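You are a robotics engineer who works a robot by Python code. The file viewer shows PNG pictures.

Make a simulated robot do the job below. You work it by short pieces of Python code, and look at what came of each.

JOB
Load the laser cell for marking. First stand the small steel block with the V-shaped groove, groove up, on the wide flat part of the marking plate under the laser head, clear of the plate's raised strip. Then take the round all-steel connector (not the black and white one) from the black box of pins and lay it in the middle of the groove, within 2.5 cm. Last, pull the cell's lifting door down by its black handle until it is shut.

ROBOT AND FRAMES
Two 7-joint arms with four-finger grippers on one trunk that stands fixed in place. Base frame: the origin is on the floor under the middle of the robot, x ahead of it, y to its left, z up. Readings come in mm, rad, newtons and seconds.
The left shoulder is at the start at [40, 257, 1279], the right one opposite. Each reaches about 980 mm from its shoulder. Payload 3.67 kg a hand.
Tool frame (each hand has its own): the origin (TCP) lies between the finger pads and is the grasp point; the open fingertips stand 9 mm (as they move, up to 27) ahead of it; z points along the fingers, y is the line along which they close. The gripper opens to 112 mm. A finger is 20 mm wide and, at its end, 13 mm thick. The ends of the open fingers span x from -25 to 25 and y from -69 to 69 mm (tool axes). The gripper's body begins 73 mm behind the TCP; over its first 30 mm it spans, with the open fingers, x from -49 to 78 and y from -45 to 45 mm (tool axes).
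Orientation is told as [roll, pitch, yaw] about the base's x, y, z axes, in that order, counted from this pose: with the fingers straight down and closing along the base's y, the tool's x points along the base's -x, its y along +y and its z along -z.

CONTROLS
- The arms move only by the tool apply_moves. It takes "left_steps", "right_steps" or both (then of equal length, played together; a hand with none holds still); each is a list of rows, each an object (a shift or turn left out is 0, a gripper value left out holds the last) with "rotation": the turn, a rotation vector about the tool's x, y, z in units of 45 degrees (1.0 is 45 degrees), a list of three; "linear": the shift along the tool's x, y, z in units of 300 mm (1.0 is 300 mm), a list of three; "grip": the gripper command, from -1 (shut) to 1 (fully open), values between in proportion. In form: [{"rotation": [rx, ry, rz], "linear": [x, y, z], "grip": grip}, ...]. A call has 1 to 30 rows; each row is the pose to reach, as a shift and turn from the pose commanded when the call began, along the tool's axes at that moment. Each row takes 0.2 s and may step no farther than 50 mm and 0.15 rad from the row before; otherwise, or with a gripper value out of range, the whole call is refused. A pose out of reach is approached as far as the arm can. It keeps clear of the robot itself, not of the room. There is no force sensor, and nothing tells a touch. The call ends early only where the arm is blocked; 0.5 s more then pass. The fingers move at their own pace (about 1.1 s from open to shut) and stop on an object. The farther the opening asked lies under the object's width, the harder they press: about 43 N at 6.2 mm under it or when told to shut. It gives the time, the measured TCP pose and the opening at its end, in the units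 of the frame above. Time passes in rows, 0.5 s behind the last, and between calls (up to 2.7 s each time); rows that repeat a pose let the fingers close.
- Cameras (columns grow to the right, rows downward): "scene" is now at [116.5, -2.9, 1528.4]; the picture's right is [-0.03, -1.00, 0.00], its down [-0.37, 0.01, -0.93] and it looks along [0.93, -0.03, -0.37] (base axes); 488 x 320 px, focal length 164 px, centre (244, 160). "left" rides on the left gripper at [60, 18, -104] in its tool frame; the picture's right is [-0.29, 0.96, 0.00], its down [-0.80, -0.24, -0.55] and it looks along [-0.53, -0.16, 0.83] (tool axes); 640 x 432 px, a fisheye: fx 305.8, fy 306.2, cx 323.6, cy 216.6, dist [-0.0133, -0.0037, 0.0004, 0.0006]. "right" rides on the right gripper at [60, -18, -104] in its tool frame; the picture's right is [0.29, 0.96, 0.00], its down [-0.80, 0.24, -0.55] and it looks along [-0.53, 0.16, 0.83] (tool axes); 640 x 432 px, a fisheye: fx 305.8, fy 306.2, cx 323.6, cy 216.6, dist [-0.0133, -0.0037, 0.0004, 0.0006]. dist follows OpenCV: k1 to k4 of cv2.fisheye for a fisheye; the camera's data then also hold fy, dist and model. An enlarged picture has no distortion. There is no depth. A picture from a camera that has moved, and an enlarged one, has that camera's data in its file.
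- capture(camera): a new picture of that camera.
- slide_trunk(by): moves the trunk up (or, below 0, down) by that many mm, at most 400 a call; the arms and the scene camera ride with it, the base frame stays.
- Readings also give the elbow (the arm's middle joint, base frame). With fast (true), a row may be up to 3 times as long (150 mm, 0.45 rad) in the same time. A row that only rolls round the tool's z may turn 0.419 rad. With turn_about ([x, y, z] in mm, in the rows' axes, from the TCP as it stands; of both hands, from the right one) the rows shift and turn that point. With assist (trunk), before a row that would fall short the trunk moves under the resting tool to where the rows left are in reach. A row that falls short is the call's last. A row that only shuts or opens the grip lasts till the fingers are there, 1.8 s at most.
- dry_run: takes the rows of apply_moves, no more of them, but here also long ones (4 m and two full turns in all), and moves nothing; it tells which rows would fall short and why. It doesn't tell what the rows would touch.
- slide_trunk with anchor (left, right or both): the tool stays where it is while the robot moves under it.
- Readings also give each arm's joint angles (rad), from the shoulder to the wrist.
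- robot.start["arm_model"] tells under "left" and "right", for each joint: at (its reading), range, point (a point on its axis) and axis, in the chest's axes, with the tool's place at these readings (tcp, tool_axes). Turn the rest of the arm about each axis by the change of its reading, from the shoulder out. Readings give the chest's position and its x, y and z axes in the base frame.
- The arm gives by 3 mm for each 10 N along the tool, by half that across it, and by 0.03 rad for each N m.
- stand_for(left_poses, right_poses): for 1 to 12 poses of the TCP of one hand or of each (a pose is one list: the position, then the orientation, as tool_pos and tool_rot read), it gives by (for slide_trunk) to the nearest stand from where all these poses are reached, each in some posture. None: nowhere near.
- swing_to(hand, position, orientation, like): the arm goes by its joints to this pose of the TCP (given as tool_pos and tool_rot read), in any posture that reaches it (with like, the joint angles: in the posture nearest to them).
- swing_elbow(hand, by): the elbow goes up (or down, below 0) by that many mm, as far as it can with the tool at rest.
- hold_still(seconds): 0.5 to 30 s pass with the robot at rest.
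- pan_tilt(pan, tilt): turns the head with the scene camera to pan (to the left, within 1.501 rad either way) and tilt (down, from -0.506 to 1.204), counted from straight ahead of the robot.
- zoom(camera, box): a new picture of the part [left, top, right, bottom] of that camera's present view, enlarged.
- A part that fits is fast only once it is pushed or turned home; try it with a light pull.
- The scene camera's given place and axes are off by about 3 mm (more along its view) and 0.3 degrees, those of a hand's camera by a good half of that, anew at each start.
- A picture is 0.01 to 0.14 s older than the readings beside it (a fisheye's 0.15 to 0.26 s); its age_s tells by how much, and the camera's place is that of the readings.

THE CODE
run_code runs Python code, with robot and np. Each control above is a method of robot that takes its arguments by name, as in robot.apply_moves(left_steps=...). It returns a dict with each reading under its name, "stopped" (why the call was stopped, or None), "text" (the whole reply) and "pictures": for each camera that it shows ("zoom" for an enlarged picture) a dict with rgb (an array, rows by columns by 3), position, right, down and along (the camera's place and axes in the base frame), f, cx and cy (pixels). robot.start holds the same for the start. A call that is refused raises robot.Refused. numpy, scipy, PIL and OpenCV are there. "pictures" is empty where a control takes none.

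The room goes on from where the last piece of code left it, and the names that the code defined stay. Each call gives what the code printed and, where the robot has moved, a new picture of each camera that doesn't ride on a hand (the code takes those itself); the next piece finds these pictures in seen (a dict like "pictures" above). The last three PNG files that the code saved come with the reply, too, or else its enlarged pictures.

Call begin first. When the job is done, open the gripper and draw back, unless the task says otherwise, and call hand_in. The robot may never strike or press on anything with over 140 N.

Request:
begin()

```text
The code runs in /workdir/runs/start0.
time: 0.0
left_tool_pos: [333.7, 256.3, 1492.6]
left_tool_rot: [-0.002, 0.001, 0.0]
left_grip_width: 111.9
left_joint angles: [0.021, 2.34, 0.801, 1.782, -0.55, 1.951, -2.382]
left_elbow: [56.2, 493.9, 1539.4]
right_tool_pos: [333.7, -256.6, 1494.4]
right_tool_rot: [0.002, 0.001, -0.001]
right_grip_width: 111.9
right_joint angles: [0.072, 2.381, 0.73, 1.777, 2.621, -1.93, 0.716]
right_elbow: [44.6, -486.1, 1550.9]
trunk travel left (down, up): [-400.0, 114.0]
chest position: [3.2, 0.0, 1277.2]
chest axes: [[1.0, 0.0, -0.0024], [0.0, 1.0, 0.0], [0.0024, 0.0, 1.0]]
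head pan, tilt: [-0.031, 0.379]
at 0 s; pictures: scene
```

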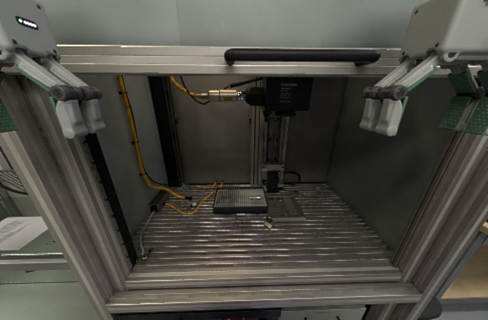

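```python
from PIL import Image
import json
print({k:v for k,v in robot.start.items() if k not in('pictures','text')})
def save(p,name,scale=1):
    im=Image.fromarray(np.asarray(p['rgb']).astype('uint8'))
    if scale!=1: im=im.resize((int(im.width*scale),int(im.height*scale)),Image.LANCZOS)
    im.save(name)
r=robot.zoom(camera='scene',box=[195,160,325,245]); save(r['pictures']['zoom'],'z.png'); print(r['text'])
print({k:v for k,v in r['pictures']['zoom'].items() if k!='rgb'})
r=robot.capture(camera='left'); save(r['pictures']['left'],'l.png')
r=robot.capture(camera='right'); save(r['pictures']['right'],'r.png')
print({k:v for k,v in r['pictures']['right'].items() if k!='rgb'})
```

```text
{'stopped': None, 'time': 0.0, 'left_tool_pos': [333.7, 256.3, 1492.6], 'left_tool_rot': [-0.002, 0.001, 0.0], 'left_grip_width': 111.9, 'left_joint angles': [0.021, 2.34, 0.801, 1.782, -0.55, 1.951, -2.382], 'left_elbow': [56.2, 493.9, 1539.4], 'right_tool_pos': [333.7, -256.6, 1494.4], 'right_tool_rot': [0.002, 0.001, -0.001], 'right_grip_width': 111.9, 'right_joint angles': [0.072, 2.381, 0.73, 1.777, 2.621, -1.93, 0.716], 'right_elbow': [44.6, -486.1, 1550.9], 'trunk travel left (down, up)': [-400.0, 114.0], 'chest position': [3.2, 0.0, 1277.2], 'chest axes': [[1.0, 0.0, -0.0024], [0.0, 1.0, 0.0], [0.0024, 0.0, 1.0]], 'head pan, tilt': [-0.031, 0.379], 'arm_model': {'left': {'at': [0.02164, 2.34136, 0.80076, 1.78163, -0.5496, 1.95163, -2.3822], 'range': [[-1.15192, 2.96706], [-0.40143, 2.56563], [-2.56563, 2.56563], [0.03491, 2.51327], [-2.86234, 2.86234], [-2.00713, 2.00713], [-3.00197, 3.00197]], 'point': [[36.9, 181.0, 1.0], [36.9, 256.5, 1.0], [35.2, 332.2, 74.4], [53.2, 492.5, 263.0], [143.2, 430.1, 336.4], [325.7, 256.5, 438.1], [325.9, 256.5, 383.1]], 'axis': [[0.0, -1.0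, 0.0], [0.9997, 0.0, 0.024], [0.0167, -0.7175, -0.6964], [0.7297, 0.4849, -0.4821], [-0.672, 0.6391, -0.3742], [0.6884, 0.7253, 0.0026], [-0.0038, 0.0, 1.0]], 'slides': [False, False, False, False, False, False, False], 'tcp': [326.6, 256.5, 216.6], 'tool_axes': [[-1.0, 0.0, -0.0038], [0.0, 1.0, 0.0], [0.0038, 0.0, -1.0]]}, 'right': {'at': [0.07226, 2.3808, 0.72937, 1.77675, 2.62096, -1.93068, 0.71541], 'range': [[-1.15192, 2.96706], [-0.40143, 2.56563], [-2.56563, 2.56563], [0.03491, 2.51327], [-2.86234, 2.86234], [-2.00713, 2.00713], [-3.00197, 3.00197]], 'point': [[36.9, -181.1, 1.0], [36.9, -256.6, 1.0], [31.2, -329.3, 77.2], [40.9, -483.3, 271.5], [134.0, -423.5, 343.2], [325.6, -256.8, 439.7], [325.9, -256.8, 384.7]], 'axis': [[0.0, -1.0, 0.0], [-0.9972, 0.0, -0.0746], [-0.054, -0.6895, 0.7223], [-0.7029, 0.5401, 0.4629], [0.7053, 0.6135, 0.3552], [0.6556, -0.7551, 0.0025], [0.0041, 0.0003, -1.0]], 'slides': [False, False, False, False, False, False, False], 'tcp': [326.5, -256.7, 218.2], 'tool_axes': [[-1.0, 0.0005, -0.0041], [0.0005, 1.0, 0.0003], [0.0041, 0.0003, -1.0]]}}}
3.75 times; it has an f, cx and cy of its own
{'position': array([ 116.5,   -2.9, 1528.4]), 'right': array([-3.120e-02, -9.995e-01,  1.000e-04]), 'down': array([-0.3711,  0.0115, -0.9285]), 'along': array([ 0.9281, -0.029 , -0.3712]), 'f': 613.9, 'cx': 183.9, 'cy': 0.5, 'age_s': 0.093}
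{'position': array([ 273.8, -274.5, 1597.4]), 'right': array([-0.2877,  0.9577,  0.0017]), 'down': array([0.7978, 0.2387, 0.5536]), 'along': array([ 0.5298,  0.1607, -0.8327]), 'f': 305.8, 'cx': 323.6, 'cy': 216.6, 'fy': 306.2, 'dist': array([-0.0133, -0.0037,  0.0004,  0.0006]), 'model': 'fisheye', 'age_s': 0.209}
at 0 s; pictures: z.png, l.png, r.png
```

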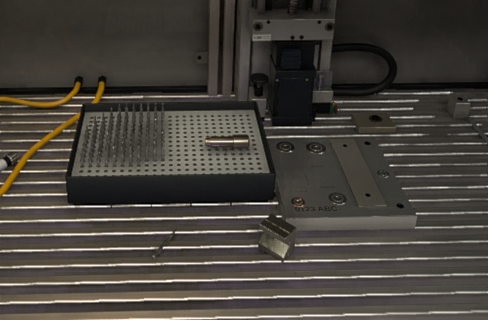

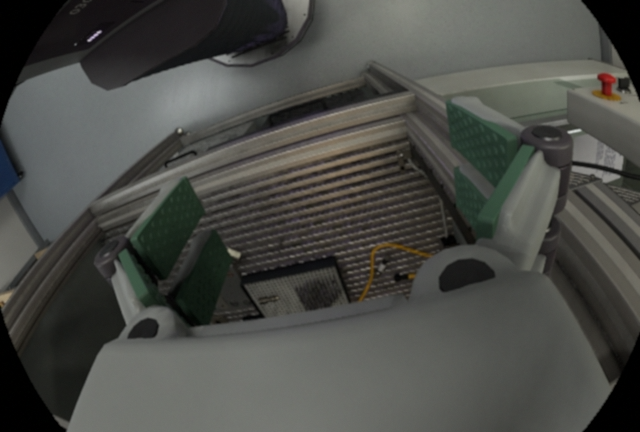

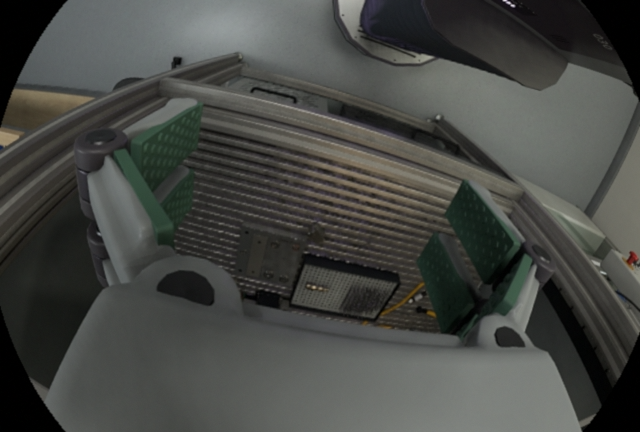

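```python
import cv2
from scipy.spatial.transform import Rotation as Rot
def ray(p,u,v):
    if p.get('model')=='fisheye':
        K=np.array([[p['f'],0,p['cx']],[0,p['fy'],p['cy']],[0,0,1.]])
        x=(u-p['cx'])/p['f']; y=(v-p['cy'])/p['fy']; td=np.hypot(x,y); k=p['dist']; th=td
        for _ in range(20):
            th=td/(1+k[0]*th**2+k[1]*th**4+k[2]*th**6+k[3]*th**8)
        s=np.sin(th)/max(td,1e-9)
        d=np.array([x*s,y*s,np.cos(th)])
    else:
        d=np.array([(u-p['cx'])/p['f'],(v-p['cy'])/p.get('fy',p['f']),1.])
    d=d[0]*np.array(p['right'])+d[1]*np.array(p['down'])+d[2]*np.array(p['along'])
    return np.array(p['position'],float),d/np.linalg.norm(d)
def proj(p,X):
    v=np.array(X,float)-np.array(p['position'])
    c=np.array([v@p['right'],v@p['down'],v@p['along']])
    if p.get('model')=='fisheye':
        r=np.hypot(c[0],c[1]); th=np.arctan2(r,c[2]); k=p['dist']
        td=th*(1+k[0]*th**2+k[1]*th**4+k[2]*th**6+k[3]*th**8)
        return np.array([p['cx']+p['f']*td*c[0]/r,p['cy']+p['fy']*td*c[1]/r])
    return np.array([p['cx']+p['f']*c[0]/c[2],p['cy']+p.get('fy',p['f'])*c[1]/c[2]])
def tri(*obs):
    A=np.zeros((3,3));b=np.zeros(3);rs=[]
    for p,u,v in obs:
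        o,d=ray(p,u,v);M=np.eye(3)-np.outer(d,d);A+=M;b+=M@o;rs.append((o,M))
    X=np.linalg.solve(A,b)
    return X.round(1),[round(float(np.linalg.norm(M@(X-o))),1) for o,M in rs]
def onz(p,u,v,z):
    o,d=ray(p,u,v);return (o+d*(z-o[2])/d[2]).round(1)
def onx(p,u,v,x):
    o,d=ray(p,u,v);return (o+d*(x-o[0])/d[0]).round(1)
P={}
def zoom(cam,box,name,scale=1,gamma=1):
    p=robot.zoom(camera=cam,box=box)['pictures']['zoom'];P[name]=p;show(p,name,scale,gamma);return p
def show(p,name,scale=1,gamma=1):
    a=(255*(np.asarray(p['rgb'])/255.)**gamma).astype('uint8')
    im=Image.fromarray(a)
    if scale!=1: im=im.resize((int(im.width*scale),int(im.height*scale)),Image.LANCZOS)
    im.save(name+'.png')
def cap(cam,name,scale=1,gamma=1):
    p=robot.capture(camera=cam)['pictures'][cam];P[name]=p;show(p,name,scale,gamma);return p
P['s0']=robot.start['pictures']['scene']
zoom('scene',[235,180,315,234],'sz0',2,.7)
zoom('right',[220,205,380,320],'rz0',1.5,.7)
zoom('left',[190,210,350,320],'lz0',1.5,.7)
```

```text
at 0 s; pictures: sz0.png, rz0.png, lz0.png
```

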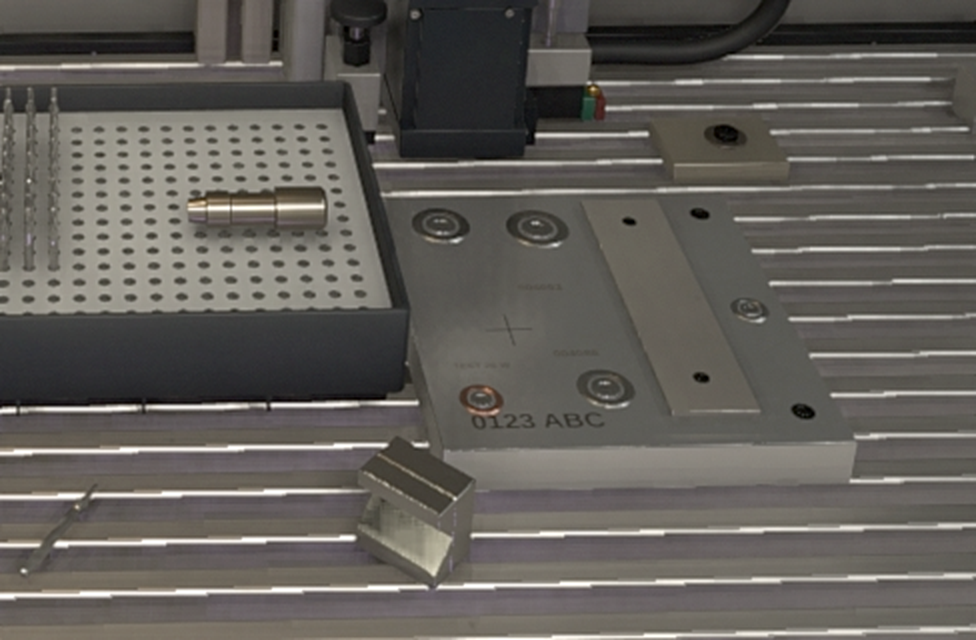

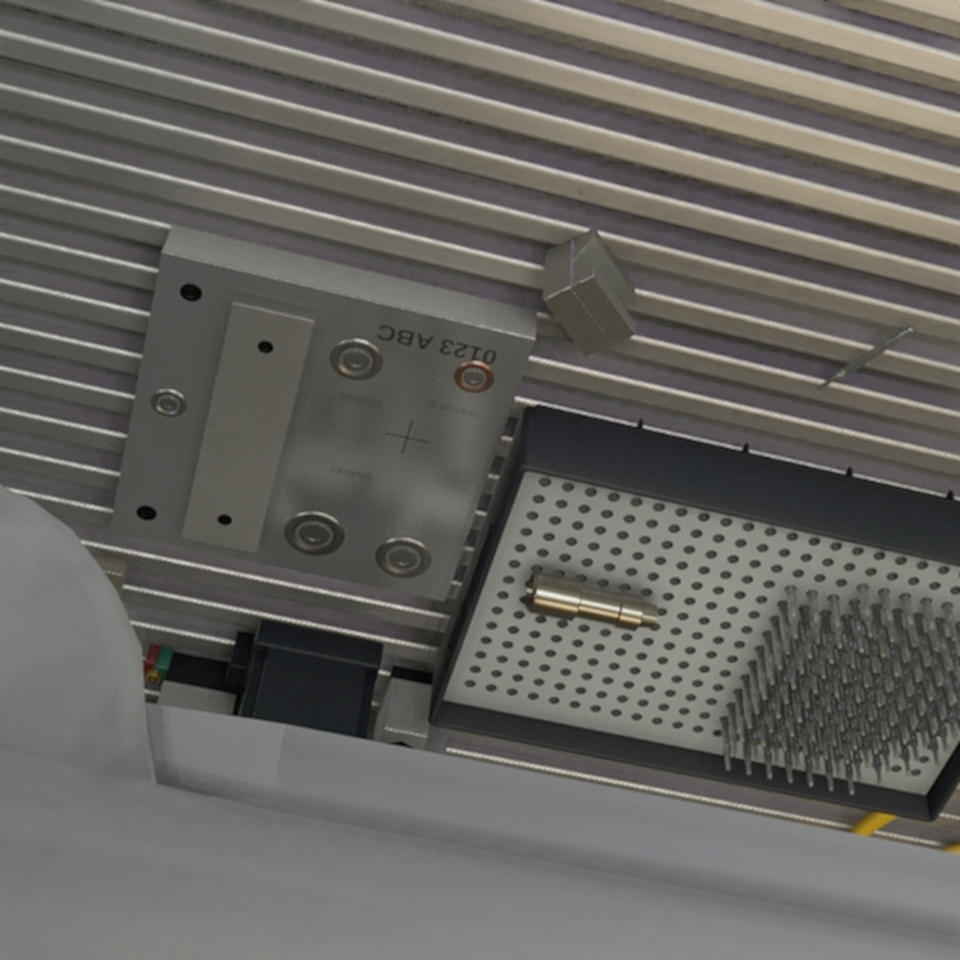

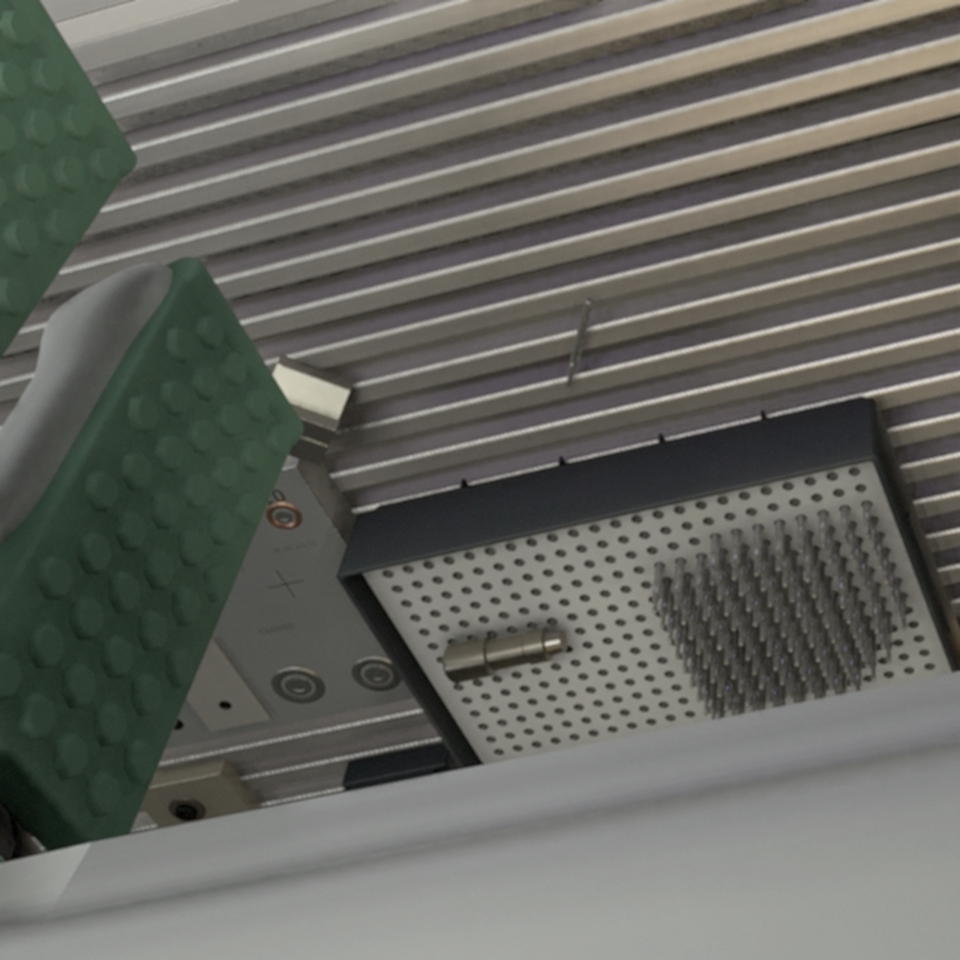

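```python
S=lambda u,v:(P['sz0'],u/2,v/2)
R_=lambda u,v:(P['rz0'],u/1.5,v/1.5)
L_=lambda u,v:(P['lz0'],u/1.5,v/1.5)
print('cross',tri(S(509,329),R_(407,437),L_(286,583)))
print('copper',tri(S(481,398),R_(474,376),L_(284,516)))
print('screw FR',tri(S(605,387),R_(356,358)))
print('screw BL',tri(S(440,225),R_(403,557),L_(377,674)))
print('screw BR',tri(S(537,228),R_(314,533),L_(298,685)))
print('strip hole front',tri(S(701,377),R_(265,346)))
print('strip hole back',tri(S(629,221),R_(224,519),L_(225,705)))
print('plate FR top',tri(S(855,441),R_(164,251)))
print('plate FR bot',tri(S(852,482),R_(172,227)))
print('plate FL top',tri(S(443,449),R_(533,338)))
print('strip FL',tri(S(671,411),R_(313,321)))
print('conn tip',tri(S(188,209),R_(657,615),L_(566,640)))
print('conn end',tri(S(327,207),R_(532,590),L_(447,661)))
print('box FR top',tri(S(408,308),R_(518,471),L_(340,577)))
print('box BR top',tri(S(349,82),R_(430,722)))
print('block top a',tri(S(475,480),R_(545,297)))
print('block top b',tri(S(441,515),R_(594,273)))
print('block top c',tri(S(359,470),R_(636,332)))
print('block top d',tri(S(396,436),R_(587,355)))
print('block bot b',tri(S(436,586),R_(594,230)))
zoom('scene',[205,35,395,135],'sz1',2,.7)
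zoom('scene',[250,205,290,240],'sz2',2,.7)
cap('scene','s1',2.5,.7)
```

```text
cross (array([ 866.7, -213. ,  937.2]), [2.1, 1.0, 1.9])
copper (array([ 817.8, -189.7,  937.7]), [2.1, 1.4, 2.0])
screw FR (array([ 828.7, -248.4,  931.2]), [1.2, 1.2])
screw BL (array([ 952.1, -196.1,  936.7]), [2.5, 1.2, 2.5])
screw BR (array([ 947.8, -245.6,  936.7]), [2.5, 1.1, 2.3])
strip hole front (array([ 831.9, -293.5,  933.4]), [0.8, 0.8])
strip hole back (array([ 948.4, -293.3,  939.7]), [2.6, 1.1, 2.4])
plate FR top (array([ 790.9, -349.9,  930.6]), [1.0, 1.0])
plate FR bot (array([ 791.6, -351.3,  908. ]), [0.1, 0.1])
plate FL top (array([ 791.9, -166.8,  930.1]), [1.1, 1.1])
strip FL (array([ 811. , -273.5,  932. ]), [1.0, 1.0])
conn tip (array([924.6, -62.1, 967.6]), [0.8, 1.4, 2.0])
conn end (array([ 920.5, -131.1,  970.4]), [1.4, 0.4, 1.1])
box FR top (array([ 842.1, -158.8,  970. ]), [2.3, 0.7, 1.7])
box BR top (array([1041.1, -158.2,  967.1]), [0.2, 0.2])
block top a (array([ 750.5, -171.1,  950.3]), [0.9, 0.9])
block top b (array([ 729.5, -152.9,  951.7]), [1.0, 1.0])
block top c (array([ 758.5, -123.6,  949.9]), [0.8, 0.8])
block top d (array([ 778.6, -142.4,  950. ]), [0.6, 0.6])
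block bot b (array([ 731.1, -153.2,  913.2]), [0.5, 0.5])
at 0 s; pictures: sz1.png, sz2.png, s1.png
```

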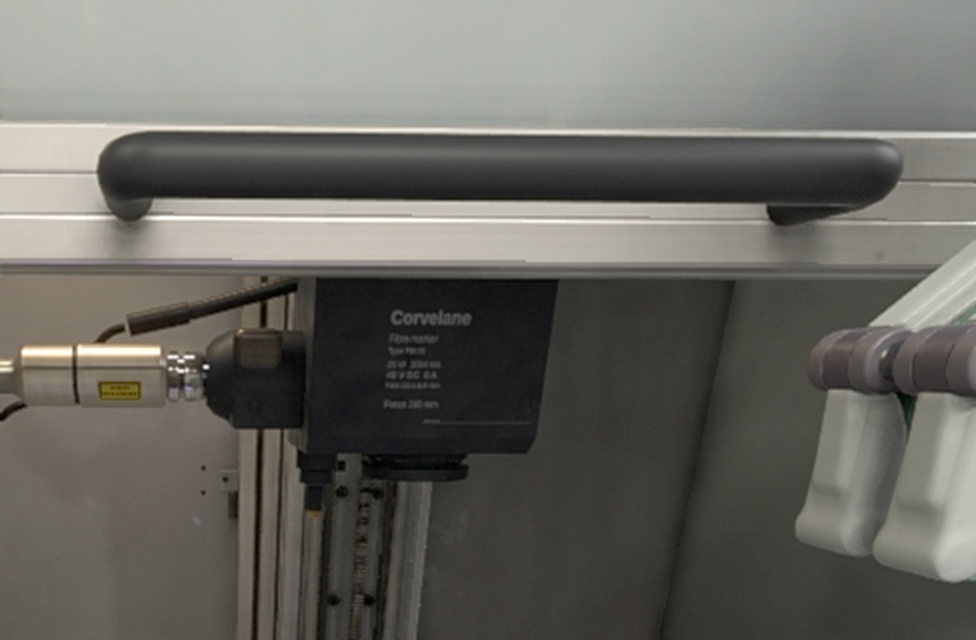

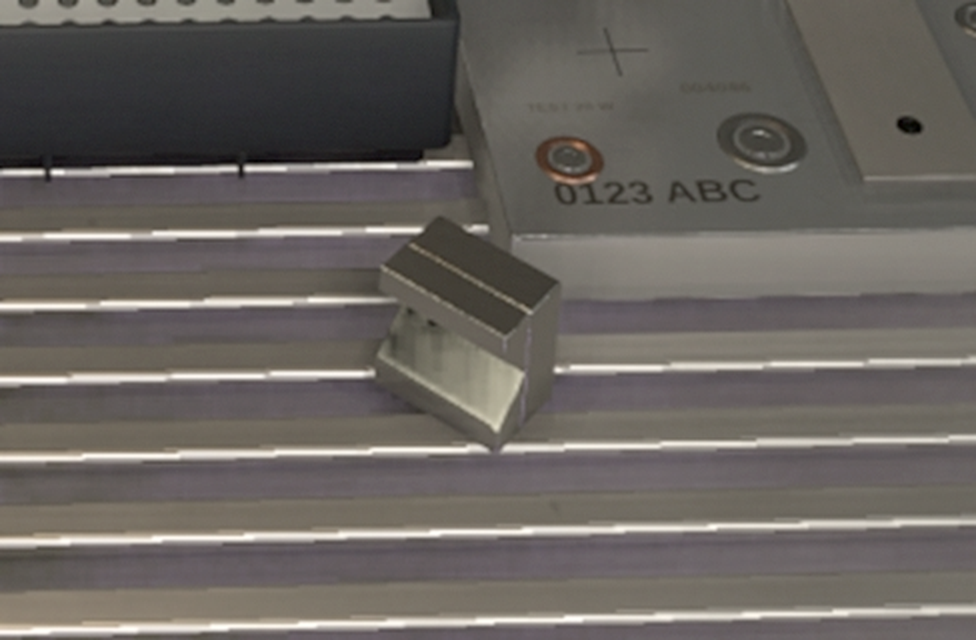

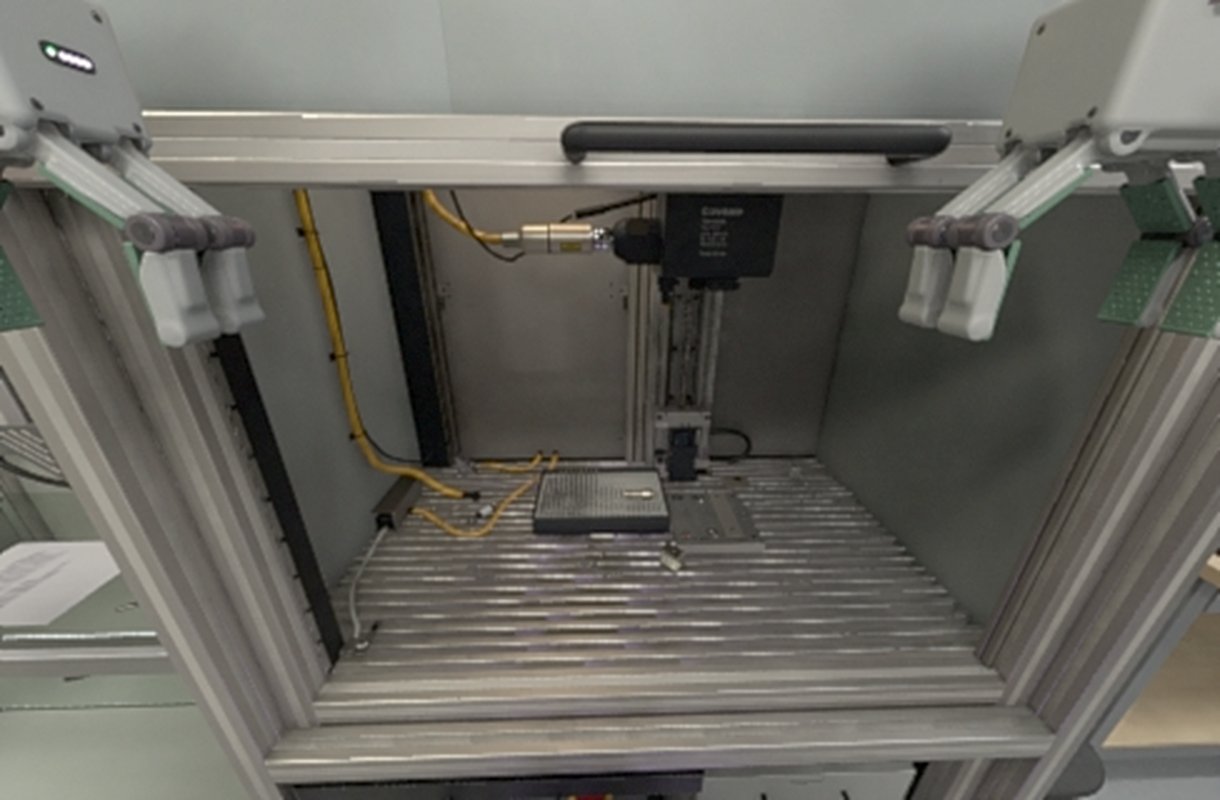

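```python
cap('right','r0');cap('left','l0')
r=robot.slide_trunk(by=-150); print(r['text'])
zoom('scene',[205,0,395,125],'sz3',2,.7)
cap('scene','s2',2.5,.7)
```

```text
time: 2.4
left_tool_pos: [332.4, 256.1, 1343.9]
left_tool_rot: [-0.002, 0.001, 0.0]
left_grip_width: 111.9
left_joint angles: [0.023, 2.34, 0.799, 1.785, -0.55, 1.95, -2.381]
left_elbow: [57.4, 492.5, 1394.4]
right_tool_pos: [331.9, -256.2, 1345.6]
right_tool_rot: [0.002, 0.002, -0.001]
right_grip_width: 111.9
right_joint angles: [0.073, 2.381, 0.728, 1.778, 2.621, -1.93, 0.716]
right_elbow: [43.9, -482.8, 1401.4]
trunk travel left (down, up): [-250.0, 264.0]
chest position: [3.4, 1.3, 1130.5]
chest axes: [[1.0, 0.0, -0.0022], [0.0, 1.0, 0.0], [0.0022, 0.0, 1.0]]
head pan, tilt: [-0.031, 0.379]
at 2 s; pictures: scene, l0.png, sz3.png, s2.png
```

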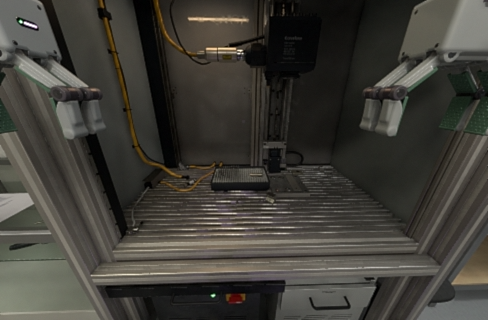

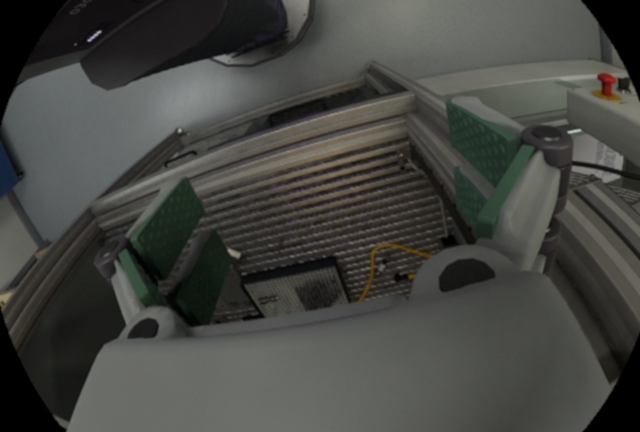

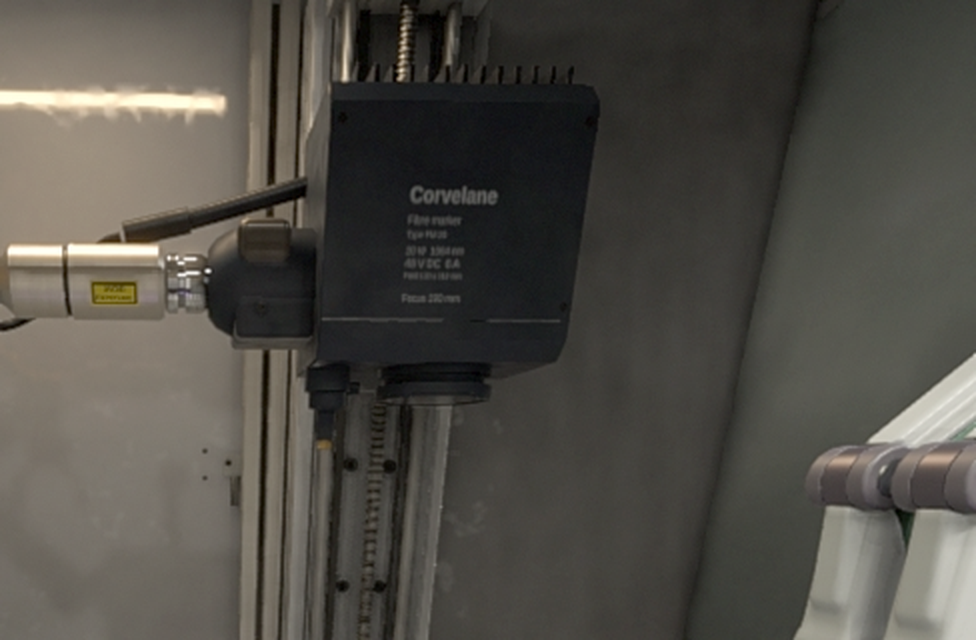

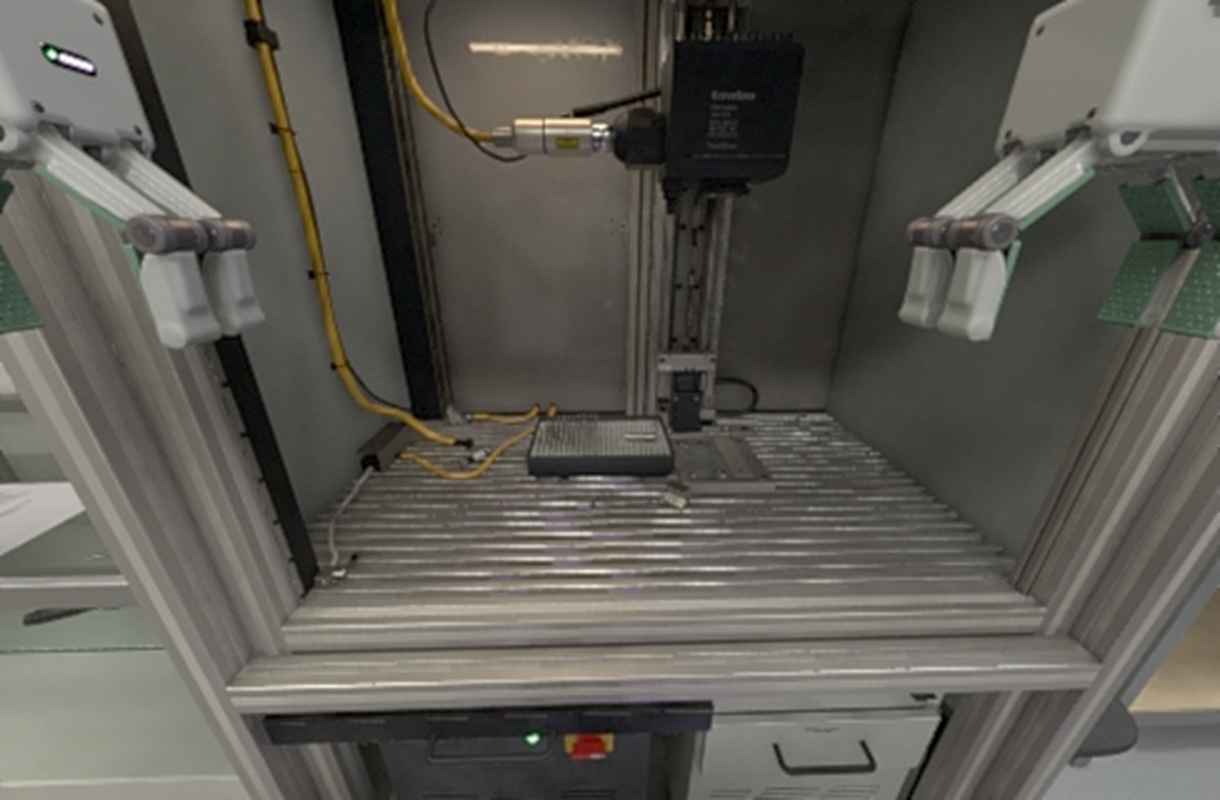

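```python
def o(n,u,v,s): return (P[n],u/s,v/s)
print('Corvelane',tri(o('sz1',431,318,2),o('sz3',453,195,2)))
print('probe tip',tri(o('sz1',314,514,2),o('sz3',324,446,2)))
print('head BR',tri(o('sz1',531,452,2),o('sz3',556,362,2)))
print('lens R',tri(o('sz1',467,474,2),o('sz3',490,397,2)))
print('sill front-left top',tri(o('s1',265,765,2.5),o('s2',227,688,2.5)))
print('sill front-right top',tri(o('s1',1054,737,2.5),o('s2',1101,664,2.5)))
print('inner sill left',tri(o('s1',313,704,2.5),o('s2',283,627,2.5)))
print('inner sill right',tri(o('s1',1004,682,2.5),o('s2',1046,607,2.5)))
r=robot.pan_tilt(pan=-0.031,tilt=-0.3)
cap('scene','s3',2.5,.7)
```

```text
Corvelane (array([ 798.4, -196. , 1563.9]), [0.0, 0.0])
probe tip (array([ 863.8, -126.8, 1409.9]), [0.2, 0.2])
head BR (array([ 818.3, -292.5, 1466.1]), [1.1, 1.1])
lens R (array([ 850.8, -254.9, 1445.2]), [0.5, 0.5])
sill front-left top (array([448.1, 435.1, 890.5]), [0.6, 0.6])
sill front-right top (array([ 452.7, -634.7,  878.7]), [0.1, 0.1])
inner sill left (array([503.7, 401.2, 919.7]), [0.6, 0.6])
inner sill right (array([ 495.3, -585.6,  930.2]), [1.0, 1.0])
at 4 s; pictures: scene, s3.png
```

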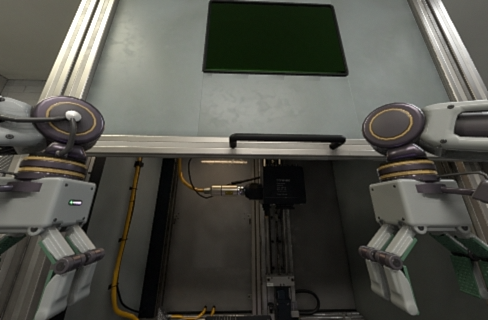

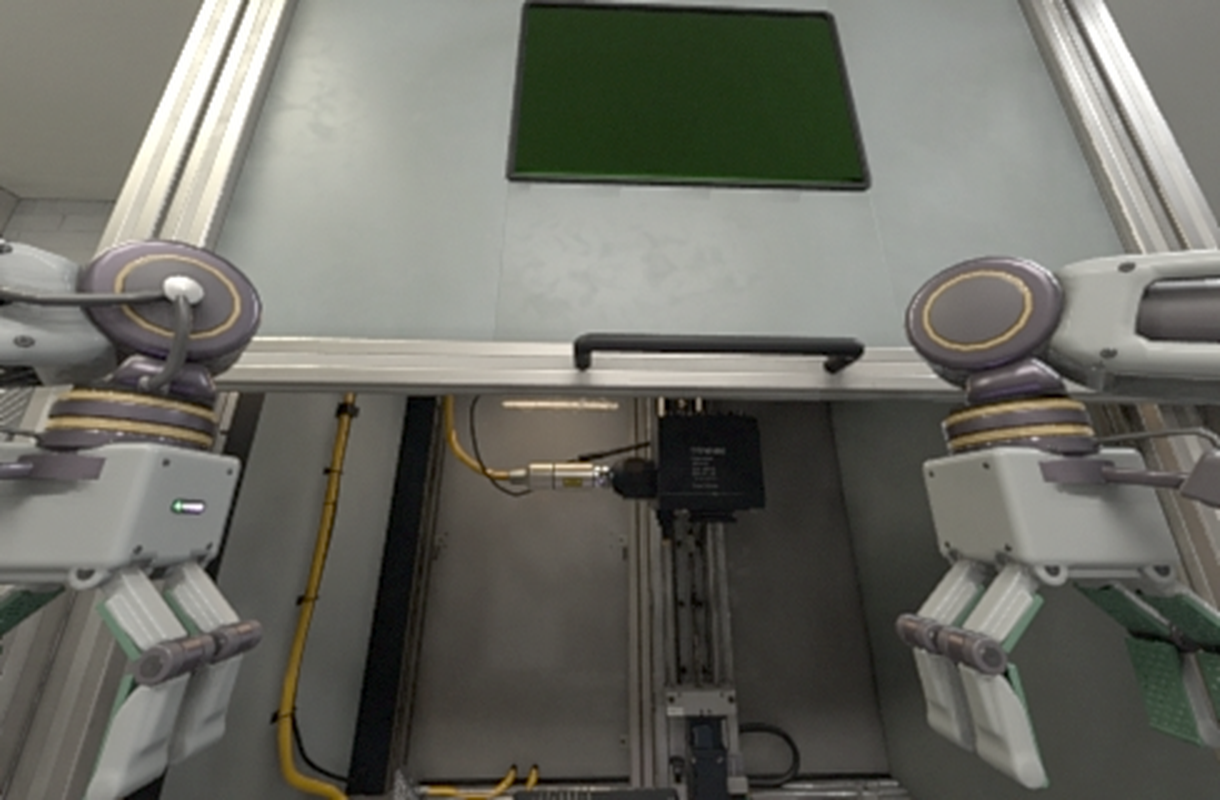

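```python
print('handle L end',tri(o('s1',561,140,2.5),o('s3',573,345,2.5)))
print('handle R end',tri(o('s1',951,139,2.5),o('s3',864,349,2.5)))
print('handle L foot',tri(o('s1',575,162,2.5),o('s3',582,368,2.5)))
print('handle R foot',tri(o('s1',897,164,2.5),o('s3',831,371,2.5)))
zoom('scene',[215,115,365,175],'sz4',2,.7)
robot.pan_tilt(pan=-0.8,tilt=0.05)
cap('scene','s4',2.5,.7)
zoom('scene',[140,20,370,260],'sz5',2,.7)
```

```text
handle L end (array([ 415.1,   18.5, 1584.5]), [0.1, 0.1])
handle R end (array([ 420.7, -234. , 1587.4]), [1.1, 1.1])
handle L foot (array([ 449.6,   11.9, 1577.6]), [0.3, 0.3])
handle R foot (array([ 445.7, -217.6, 1576.5]), [1.6, 1.6])
at 5 s; pictures: scene, sz4.png, s4.png, sz5.png
```

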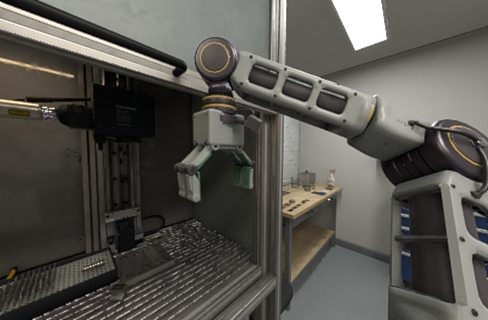

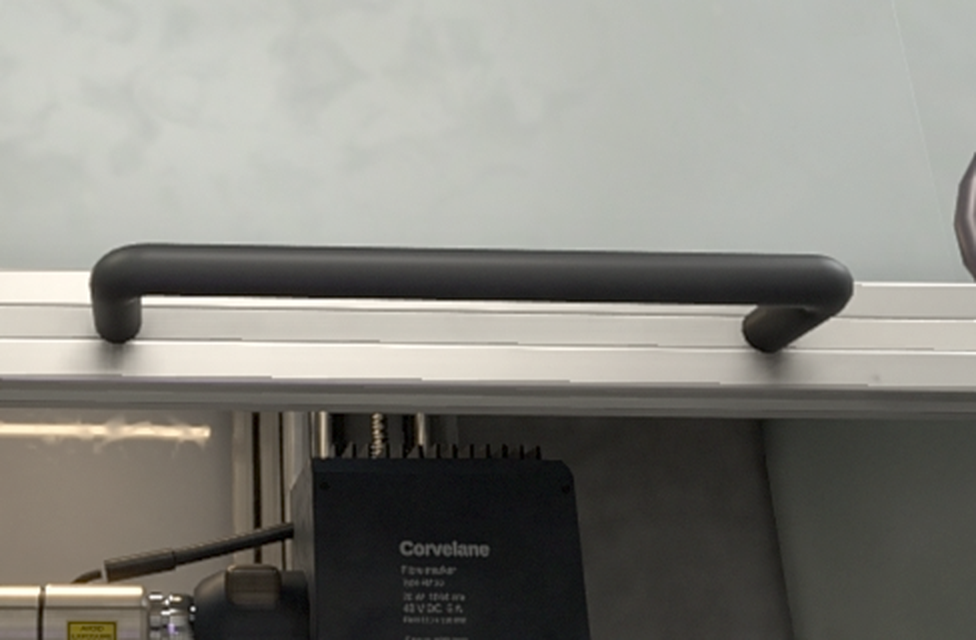

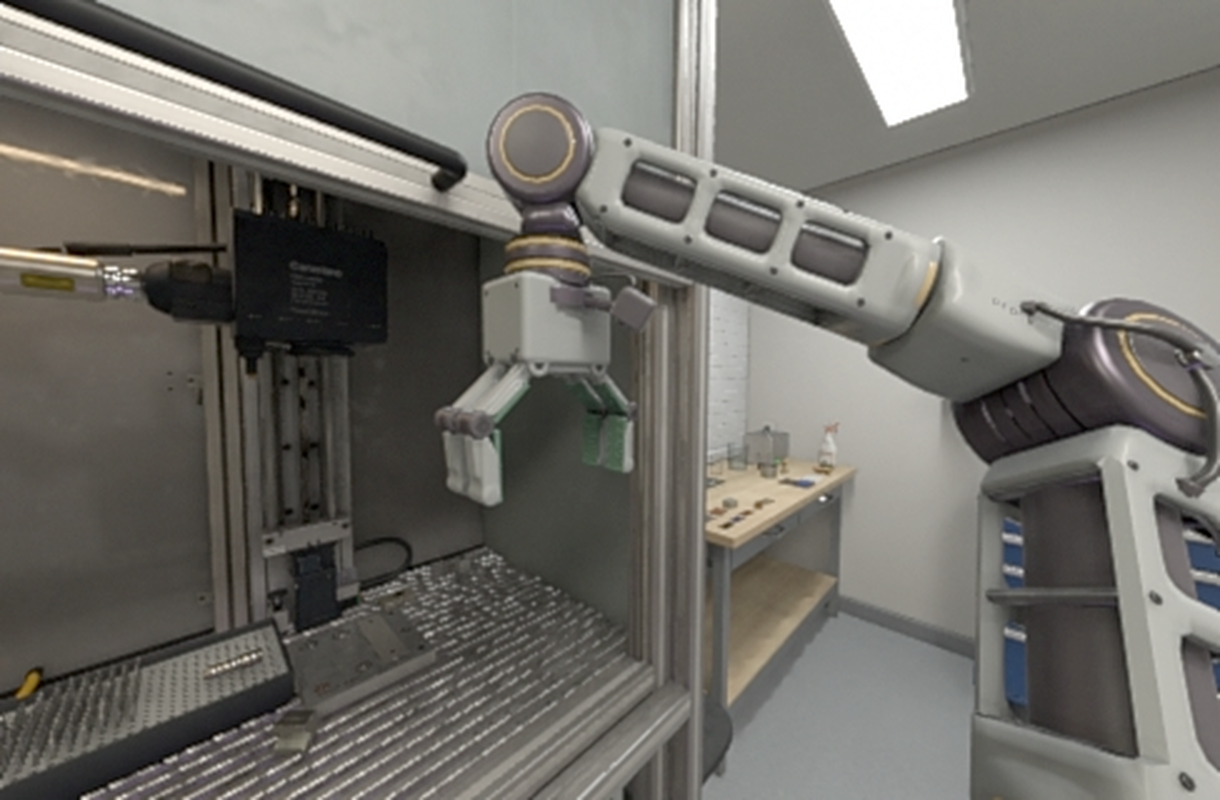

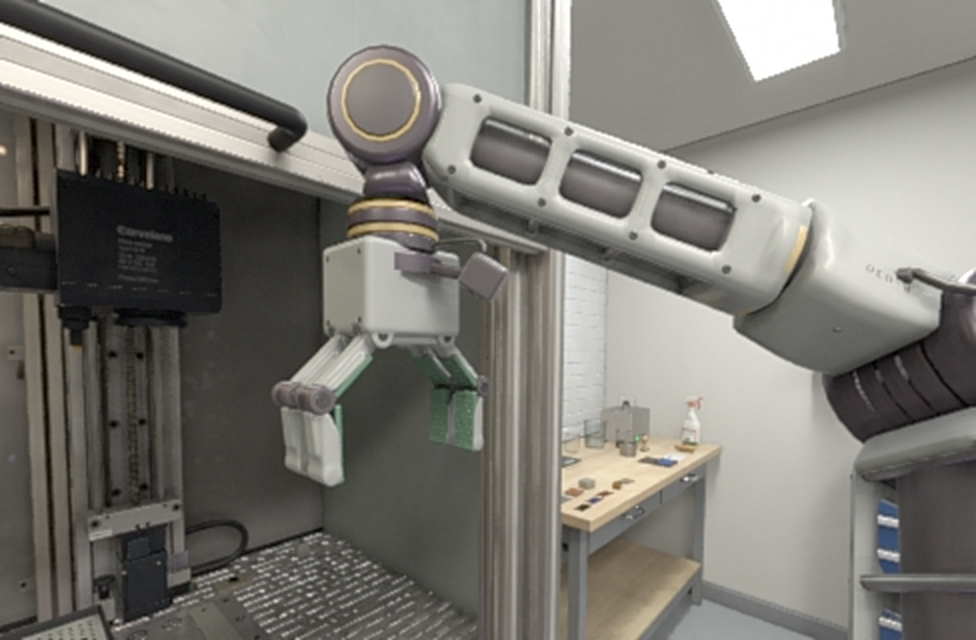

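```python
from scipy.optimize import least_squares
R0=np.diag([-1.,1,-1])
def rpy2R(r): return Rot.from_euler('xyz',r).as_matrix()@R0
def R2rpy(R): return Rot.from_matrix(R@R0.T).as_euler('xyz')
def ori(yaw,tilt,spin=0):
    return Rot.from_euler('z',yaw,degrees=True).as_matrix()@Rot.from_euler('y',-tilt,degrees=True).as_matrix()@R0@Rot.from_euler('z',spin,degrees=True).as_matrix()
AM=robot.start['arm_model']
def fk(hand,q,st):
    m=AM[hand];R=np.eye(3);t=np.zeros(3);pts=[]
    for i in range(7):
        p=np.array(m['point'][i]);a=np.array(m['axis'][i]);a=a/np.linalg.norm(a)
        pts.append(R@p+t)
        Ri=Rot.from_rotvec(a*(q[i]-m['at'][i])).as_matrix()
        t=R@(p-Ri@p)+t;R=R@Ri
    C=np.array(st['chest axes']).T;c=np.array(st['chest position'])
    return C@(R@np.array(m['tcp'])+t)+c, C@R@np.array(m['tool_axes']).T, [C@p+c for p in pts]
ST=robot.pan_tilt(pan=-0.2,tilt=0.55)
print(fk('right',ST['right_joint angles'],ST)[:2],ST['right_tool_pos'])
def ik(hand,p,R,q0,st,w=0.5):
    rg=np.array(AM[hand]['range'])
    def f(q):
        a,b,_=fk(hand,q,st)
        return np.r_[a-p,300*Rot.from_matrix(b.T@R).as_rotvec(),w*(q-q0)]
    s=least_squares(f,np.clip(q0,rg[:,0]+1e-3,rg[:,1]-1e-3),bounds=(rg[:,0],rg[:,1]))
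    return s.x,np.linalg.norm(s.fun[:6])
q0=np.array(ST['right_joint angles'])
q=q0.copy()
for nm,p,R in [('a',[450,-256,1250],ori(0,20)),('b',[600,-200,1100],ori(0,45)),('g',[745,-140,955],ori(-44,45)),('up',[745,-140,1050],ori(-44,45)),('s1',[760,-200,1050],ori(0,45,90)),('s2',[870,-228,970],ori(0,45,179))]:
    q,e=ik('right',np.array(p),R,q,ST);print(nm,q.round(2),round(e,1),fk('right',q,ST)[2][3].round())
for p,R in [([745,-140,955],ori(-44,45)),([745,-140,955],ori(-44,45,180)),([870,-228,970],ori(0,45,180)),([870,-228,970],ori(0,45,0)),([915,-97,995],ori(0,45,180)),([915,-97,995],ori(0,45,0)),([915,-97,995],ori(0,55,0))]:
    r=robot.stand_for(right_poses=[list(p)+list(R2rpy(R))]);print(p,r['text'])
```

```text
(array([ 330.72049095, -255.10665456, 1346.54890524]), array([[-1.00001125e+00,  5.67744772e-04, -1.71370325e-05],
       [ 5.66534236e-04,  9.99999530e-01, -9.76513513e-04],
       [ 1.64338145e-05, -9.78567799e-04, -1.00001085e+00]])) [333.2, -257.0, 1344.9]
a [-0.01  2.3   0.64  1.98  2.25 -1.44  0.73] 0.0 [  70. -505. 1379.]
b [-0.42  2.41  0.62  2.12  1.44 -0.84  1.31] 0.0 [ 176. -476. 1371.]
g [-1.15  2.57  1.06  1.7   1.11 -1.31  1.91] 89.9 [ 330. -423. 1243.]
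up [-1.15  2.57  1.24  1.64  1.13 -1.47  1.78] 76.2 [ 329. -421. 1248.]
s1 [-1.15  2.42  1.19  1.6   1.22 -0.98  2.61] 0.0 [ 304. -465. 1236.]
s2 [-1.15  2.57  0.71  1.14  2.45 -0.34  3.  ] 109.2 [ 330. -429. 1233.]
[745, -140, 955] by: 0.0
[745, -140, 955] by: 0.0
[870, -228, 970] by: 0.0
[870, -228, 970] by: 0.0
[915, -97, 995] by: None
[915, -97, 995] by: None
[915, -97, 995] by: 0.0
at 7 s; pictures: scene
```

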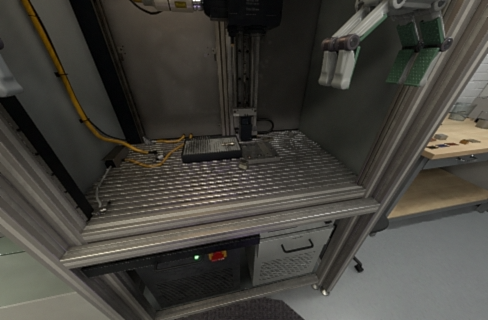

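```python
rg=np.array(AM['right']['range']);rng=np.random.default_rng(0)
def sols(hand,p,R,n=40,st=None):
    out=[]
    for i in range(n):
        qq=rng.uniform(rg[:,0],rg[:,1]);q,e=ik(hand,np.array(p,float),R,qq,st or ST,w=0.05)
        if e<1: out.append(q)
    return sorted(out,key=lambda q:(round(q[4]),q[2]))
for nm,p,R in [('g0',[745,-140,955],ori(-44,45)),('p180',[870,-228,970],ori(0,45,180))]:
    print(nm)
    for q in sols('right',p,R,30): print(q.round(2),fk('right',q,ST)[2][3].round())
```

```text
g0
[ 1.4   0.33 -1.37  1.32 -2.56  1.75 -1.53] [ 379. -340. 1079.]
[ 1.3   0.31 -1.22  1.32 -2.69  1.8  -1.6 ] [ 375. -332. 1050.]
[ 2.13  0.05 -2.5   1.32 -1.55  1.15 -1.22] [ 353. -252. 1296.]
[ 1.88  0.26 -2.08  1.32 -1.94  1.43 -1.27] [ 375. -318. 1223.]
[ 1.76  0.31 -1.89  1.32 -2.11  1.53 -1.32] [ 380. -334. 1185.]
[ 0.79 -0.28 -0.24  1.32 -0.72 -1.7   0.86] [ 302. -152.  919.]
[ 0.77 -0.4  -0.1   1.32 -0.88 -1.62  0.78] [ 289. -115.  923.]
[ 0.77 -0.4  -0.1   1.32 -0.88 -1.62  0.78] [ 289. -115.  923.]
[ 1.12  0.22 -0.96  1.32  0.17 -1.85  1.37] [ 363. -306.  998.]
[ 0.88 -0.05 -0.5   1.32 -0.38 -1.81  1.04] [ 329. -221.  931.]
[ 2.02  0.16 -2.31  1.32  1.4  -1.28  1.92] [ 365. -288. 1265.]
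[ 1.46  0.34 -1.46  1.32  0.67 -1.72  1.66] [ 381. -343. 1098.]
[ 2.16  0.   -2.57  1.32  1.67 -1.1   1.92] [ 348. -238. 1304.]
[ 0.77 -0.4  -0.1   1.32  2.26  1.62 -2.36] [ 289. -115.  923.]
p180
[ 1.02  0.2  -0.38  1.11 -2.86  1.27  0.25] [ 352. -312.  975.]
[ 1.84  0.49 -2.08  1.11 -1.74  0.72  0.82] [ 357. -395. 1201.]
[ 1.74  0.53 -1.89  1.11 -1.87  0.79  0.79] [ 357. -405. 1176.]
[ 1.63  0.55 -1.7   1.11 -1.99  0.87  0.75] [ 357. -410. 1147.]
[ 1.61  0.55 -1.65  1.11 -2.01  0.89  0.74] [ 357. -411. 1141.]
[ 1.54  0.55 -1.52  1.11 -2.09  0.94  0.71] [ 357. -411. 1122.]
[ 2.05 -0.4   2.56  1.11 -1.87 -0.46  2.47] [ 347. -135. 1259.]
[ 1.08 -0.4   0.59  1.11 -0.53 -1.2   2.84] [ 345. -134. 1000.]
[ 1.08 -0.4   0.59  1.11 -0.53 -1.2   2.84] [ 345. -134. 1000.]
[ 1.   -0.23  0.27  1.11 -0.28 -1.27  3.  ] [ 347. -185.  970.]
[ 1.   -0.23  0.27  1.11 -0.28 -1.27  3.  ] [ 347. -185.  970.]
[ 1.04 -0.34  0.47  1.11 -0.44 -1.23  2.89] [ 345. -152.  987.]
[ 1.7   0.54 -1.81  1.11  1.23 -0.83 -2.36] [ 357. -408. 1164.]
[ 1.46  0.54 -1.39  1.11  0.97 -0.99 -2.46] [ 357. -410. 1103.]
[ 2.05 -0.4   2.55  1.11  1.27  0.47 -0.68] [ 347. -135. 1259.]
[ 1.93  0.43 -2.26  1.11  1.54 -0.63 -2.31] [ 356. -380. 1227.]
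[ 1.05 -0.35  0.49  1.11  2.69  1.22 -0.26] [ 345. -149.  989.]
[ 1.08 -0.4   0.59  1.11  2.61  1.2  -0.31] [ 345. -134. 1000.]
[ 1.08 -0.4   0.59  1.11  2.61  1.2  -0.31] [ 345. -134. 1000.]
at 7 s; pictures: none, as the robot has not moved
```

```python
def simswing(hand,qa,qb,st,n=9):
    for s in np.linspace(0,1,n):
        p,R,pts=fk(hand,qa+(qb-qa)*s,st);print(round(s,2),'tcp',p.round(),'wrist',pts[5].round(),'elbow',pts[3].round())
qa,e=ik('right',np.array([370,-256,1200.]),ori(0,10),q0,ST);print(qa.round(2),e)
qb,e=ik('right',np.array([540,-230,1130.]),ori(0,45),np.array([1.3,1.0,-1.5,2.0,1.2,-1.,1.]),ST);print(qb.round(2),e)
simswing('right',qa,qb,ST)
```

```text
[ 0.08  2.18  0.6   2.17  2.33 -1.56  0.82] 0.0008876394465775196
[ 1.7   1.17 -1.26  2.27  1.19 -1.5   1.08] 0.0006913561282239238
0.0 tcp [ 370. -256. 1200.] wrist [ 332. -256. 1418.] elbow [  49. -532. 1350.]
0.12 tcp [ 386. -318. 1198.] wrist [ 326. -322. 1411.] elbow [  21. -561. 1307.]
0.25 tcp [ 401. -363. 1183.] wrist [ 323. -371. 1391.] elbow [   9. -583. 1259.]
0.38 tcp [ 420. -385. 1162.] wrist [ 329. -398. 1364.] elbow [  16. -598. 1212.]
0.5 tcp [ 444. -384. 1141.] wrist [ 342. -401. 1337.] elbow [  39. -606. 1172.]
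0.62 tcp [ 472. -362. 1126.] wrist [ 359. -381. 1316.] elbow [  76. -606. 1144.]
0.75 tcp [ 500. -325. 1120.] wrist [ 375. -341. 1302.] elbow [ 119. -599. 1133.]
0.88 tcp [ 523. -278. 1122.] wrist [ 384. -288. 1294.] elbow [ 164. -586. 1139.]
1.0 tcp [ 540. -230. 1130.] wrist [ 383. -230. 1287.] elbow [ 204. -566. 1162.]
at 7 s; pictures: none, as the robot has not moved
```

```python
from scipy.spatial.transform import Slerp
GR={'left':1.0,'right':1.0}
CMD={}
def upd(r):
    global ST
    ST=r;return r
def pose(hand): return np.array(ST[hand+'_tool_pos']),rpy2R(ST[hand+'_tool_rot'])
def brief(hand='right'):
    print('t',ST['time'],'pos',ST[hand+'_tool_pos'],'rpy',np.degrees(ST[hand+'_tool_rot']).round(1),'w',ST[hand+'_grip_width'],'q',np.round(ST[hand+'_joint angles'],2),'elb',ST[hand+'_elbow'],'chest',ST['chest position'],'stopped',ST['stopped'])
def g_of(w): return float(np.clip(w/56.-1,-1,1))
def mkrows(p0,Ra,p,R,step,astep,grip,hold=0,ease=True):
    d=Ra.T@(np.array(p,float)-p0);rv=Rot.from_matrix(Ra.T@R).as_rotvec()
    n=int(max(1,np.ceil(np.linalg.norm(d)/step),np.ceil(np.linalg.norm(rv)/astep)))
    rows=[{'linear':list(d*s/300),'rotation':list(rv*s/(np.pi/4)),'grip':grip} for s in np.arange(1,n+1)/n]
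    return rows+[rows[-1]]*hold
def move(hand,p=None,R=None,step=30,astep=0.12,dry=False,quiet=False,**kw):
    p0,Ra=CMD.get(hand) or pose(hand)
    p=p0 if p is None else np.array(p,float);R=Ra if R is None else R
    rows=mkrows(p0,Ra,p,R,step,astep,GR[hand])
    if dry:
        rows=rows if len(rows)<=30 else mkrows(p0,Ra,p,R,step*len(rows)/29,astep*len(rows)/29,GR[hand])
        print(robot.dry_run(**{hand+'_steps':rows})['text']);return
    if len(rows)>30:
        pm=(p0+p)/2;Rm=Ra@Rot.from_rotvec(Rot.from_matrix(Ra.T@R).as_rotvec()/2).as_matrix()
        if not move(hand,pm,Rm,step,astep,quiet=True,**kw): return False
        return move(hand,p,R,step,astep,quiet=quiet,**kw)
    upd(robot.apply_moves(**{hand+'_steps':rows},**kw))
    pm,Rm=pose(hand);e=pm-p;ea=np.degrees(Rot.from_matrix(Rm@R.T).as_rotvec())
    ok=ST['stopped'] is None and np.linalg.norm(e)<8
    CMD[hand]=(p,R) if ST['stopped'] is None else None
    if not quiet or not ok: brief(hand);print('   err',e.round(1),ea.round(2))
    if ST['stopped']: print(ST['text'])
    return ok
def grip(hand,w,n=1):
    GR[hand]=g_of(w)
    upd(robot.apply_moves(**{hand+'_steps':[{'grip':GR[hand]}]*n}));print('width',ST[hand+'_grip_width'],ST[hand+'_tool_pos'],ST['stopped'])
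ok=move('right',[370,-256,1200],ori(0,10))
if ok:
    upd(robot.swing_to(hand='right',position=[540,-230,1130],orientation=list(R2rpy(ori(0,45))),like=list(qb)));CMD['right']=None;brief()
    cap('right','r1',1.5,.7)
```

```text
t 8.8 pos [369.8, -257.1, 1200.1] rpy [ -0.2 -10.   -0.1] w 111.9 q [ 0.1   2.2   0.59  2.18  2.34 -1.56  0.82] elb [45.2, -529.8, 1353.1] chest [3.6, 1.2, 1130.5] stopped None
   err [-0.2 -1.1  0.1] [-0.23 -0.03 -0.15]
t 15.1 pos [540.4, -231.2, 1129.7] rpy [  0.3 -45.   -0.4] w 111.9 q [ 1.62  1.15 -1.17  2.28  1.18 -1.54  1.08] elb [208.7, -565.0, 1152.0] chest [4.9, -0.0, 1128.3] stopped None
at 15 s; pictures: scene, r1.png
```

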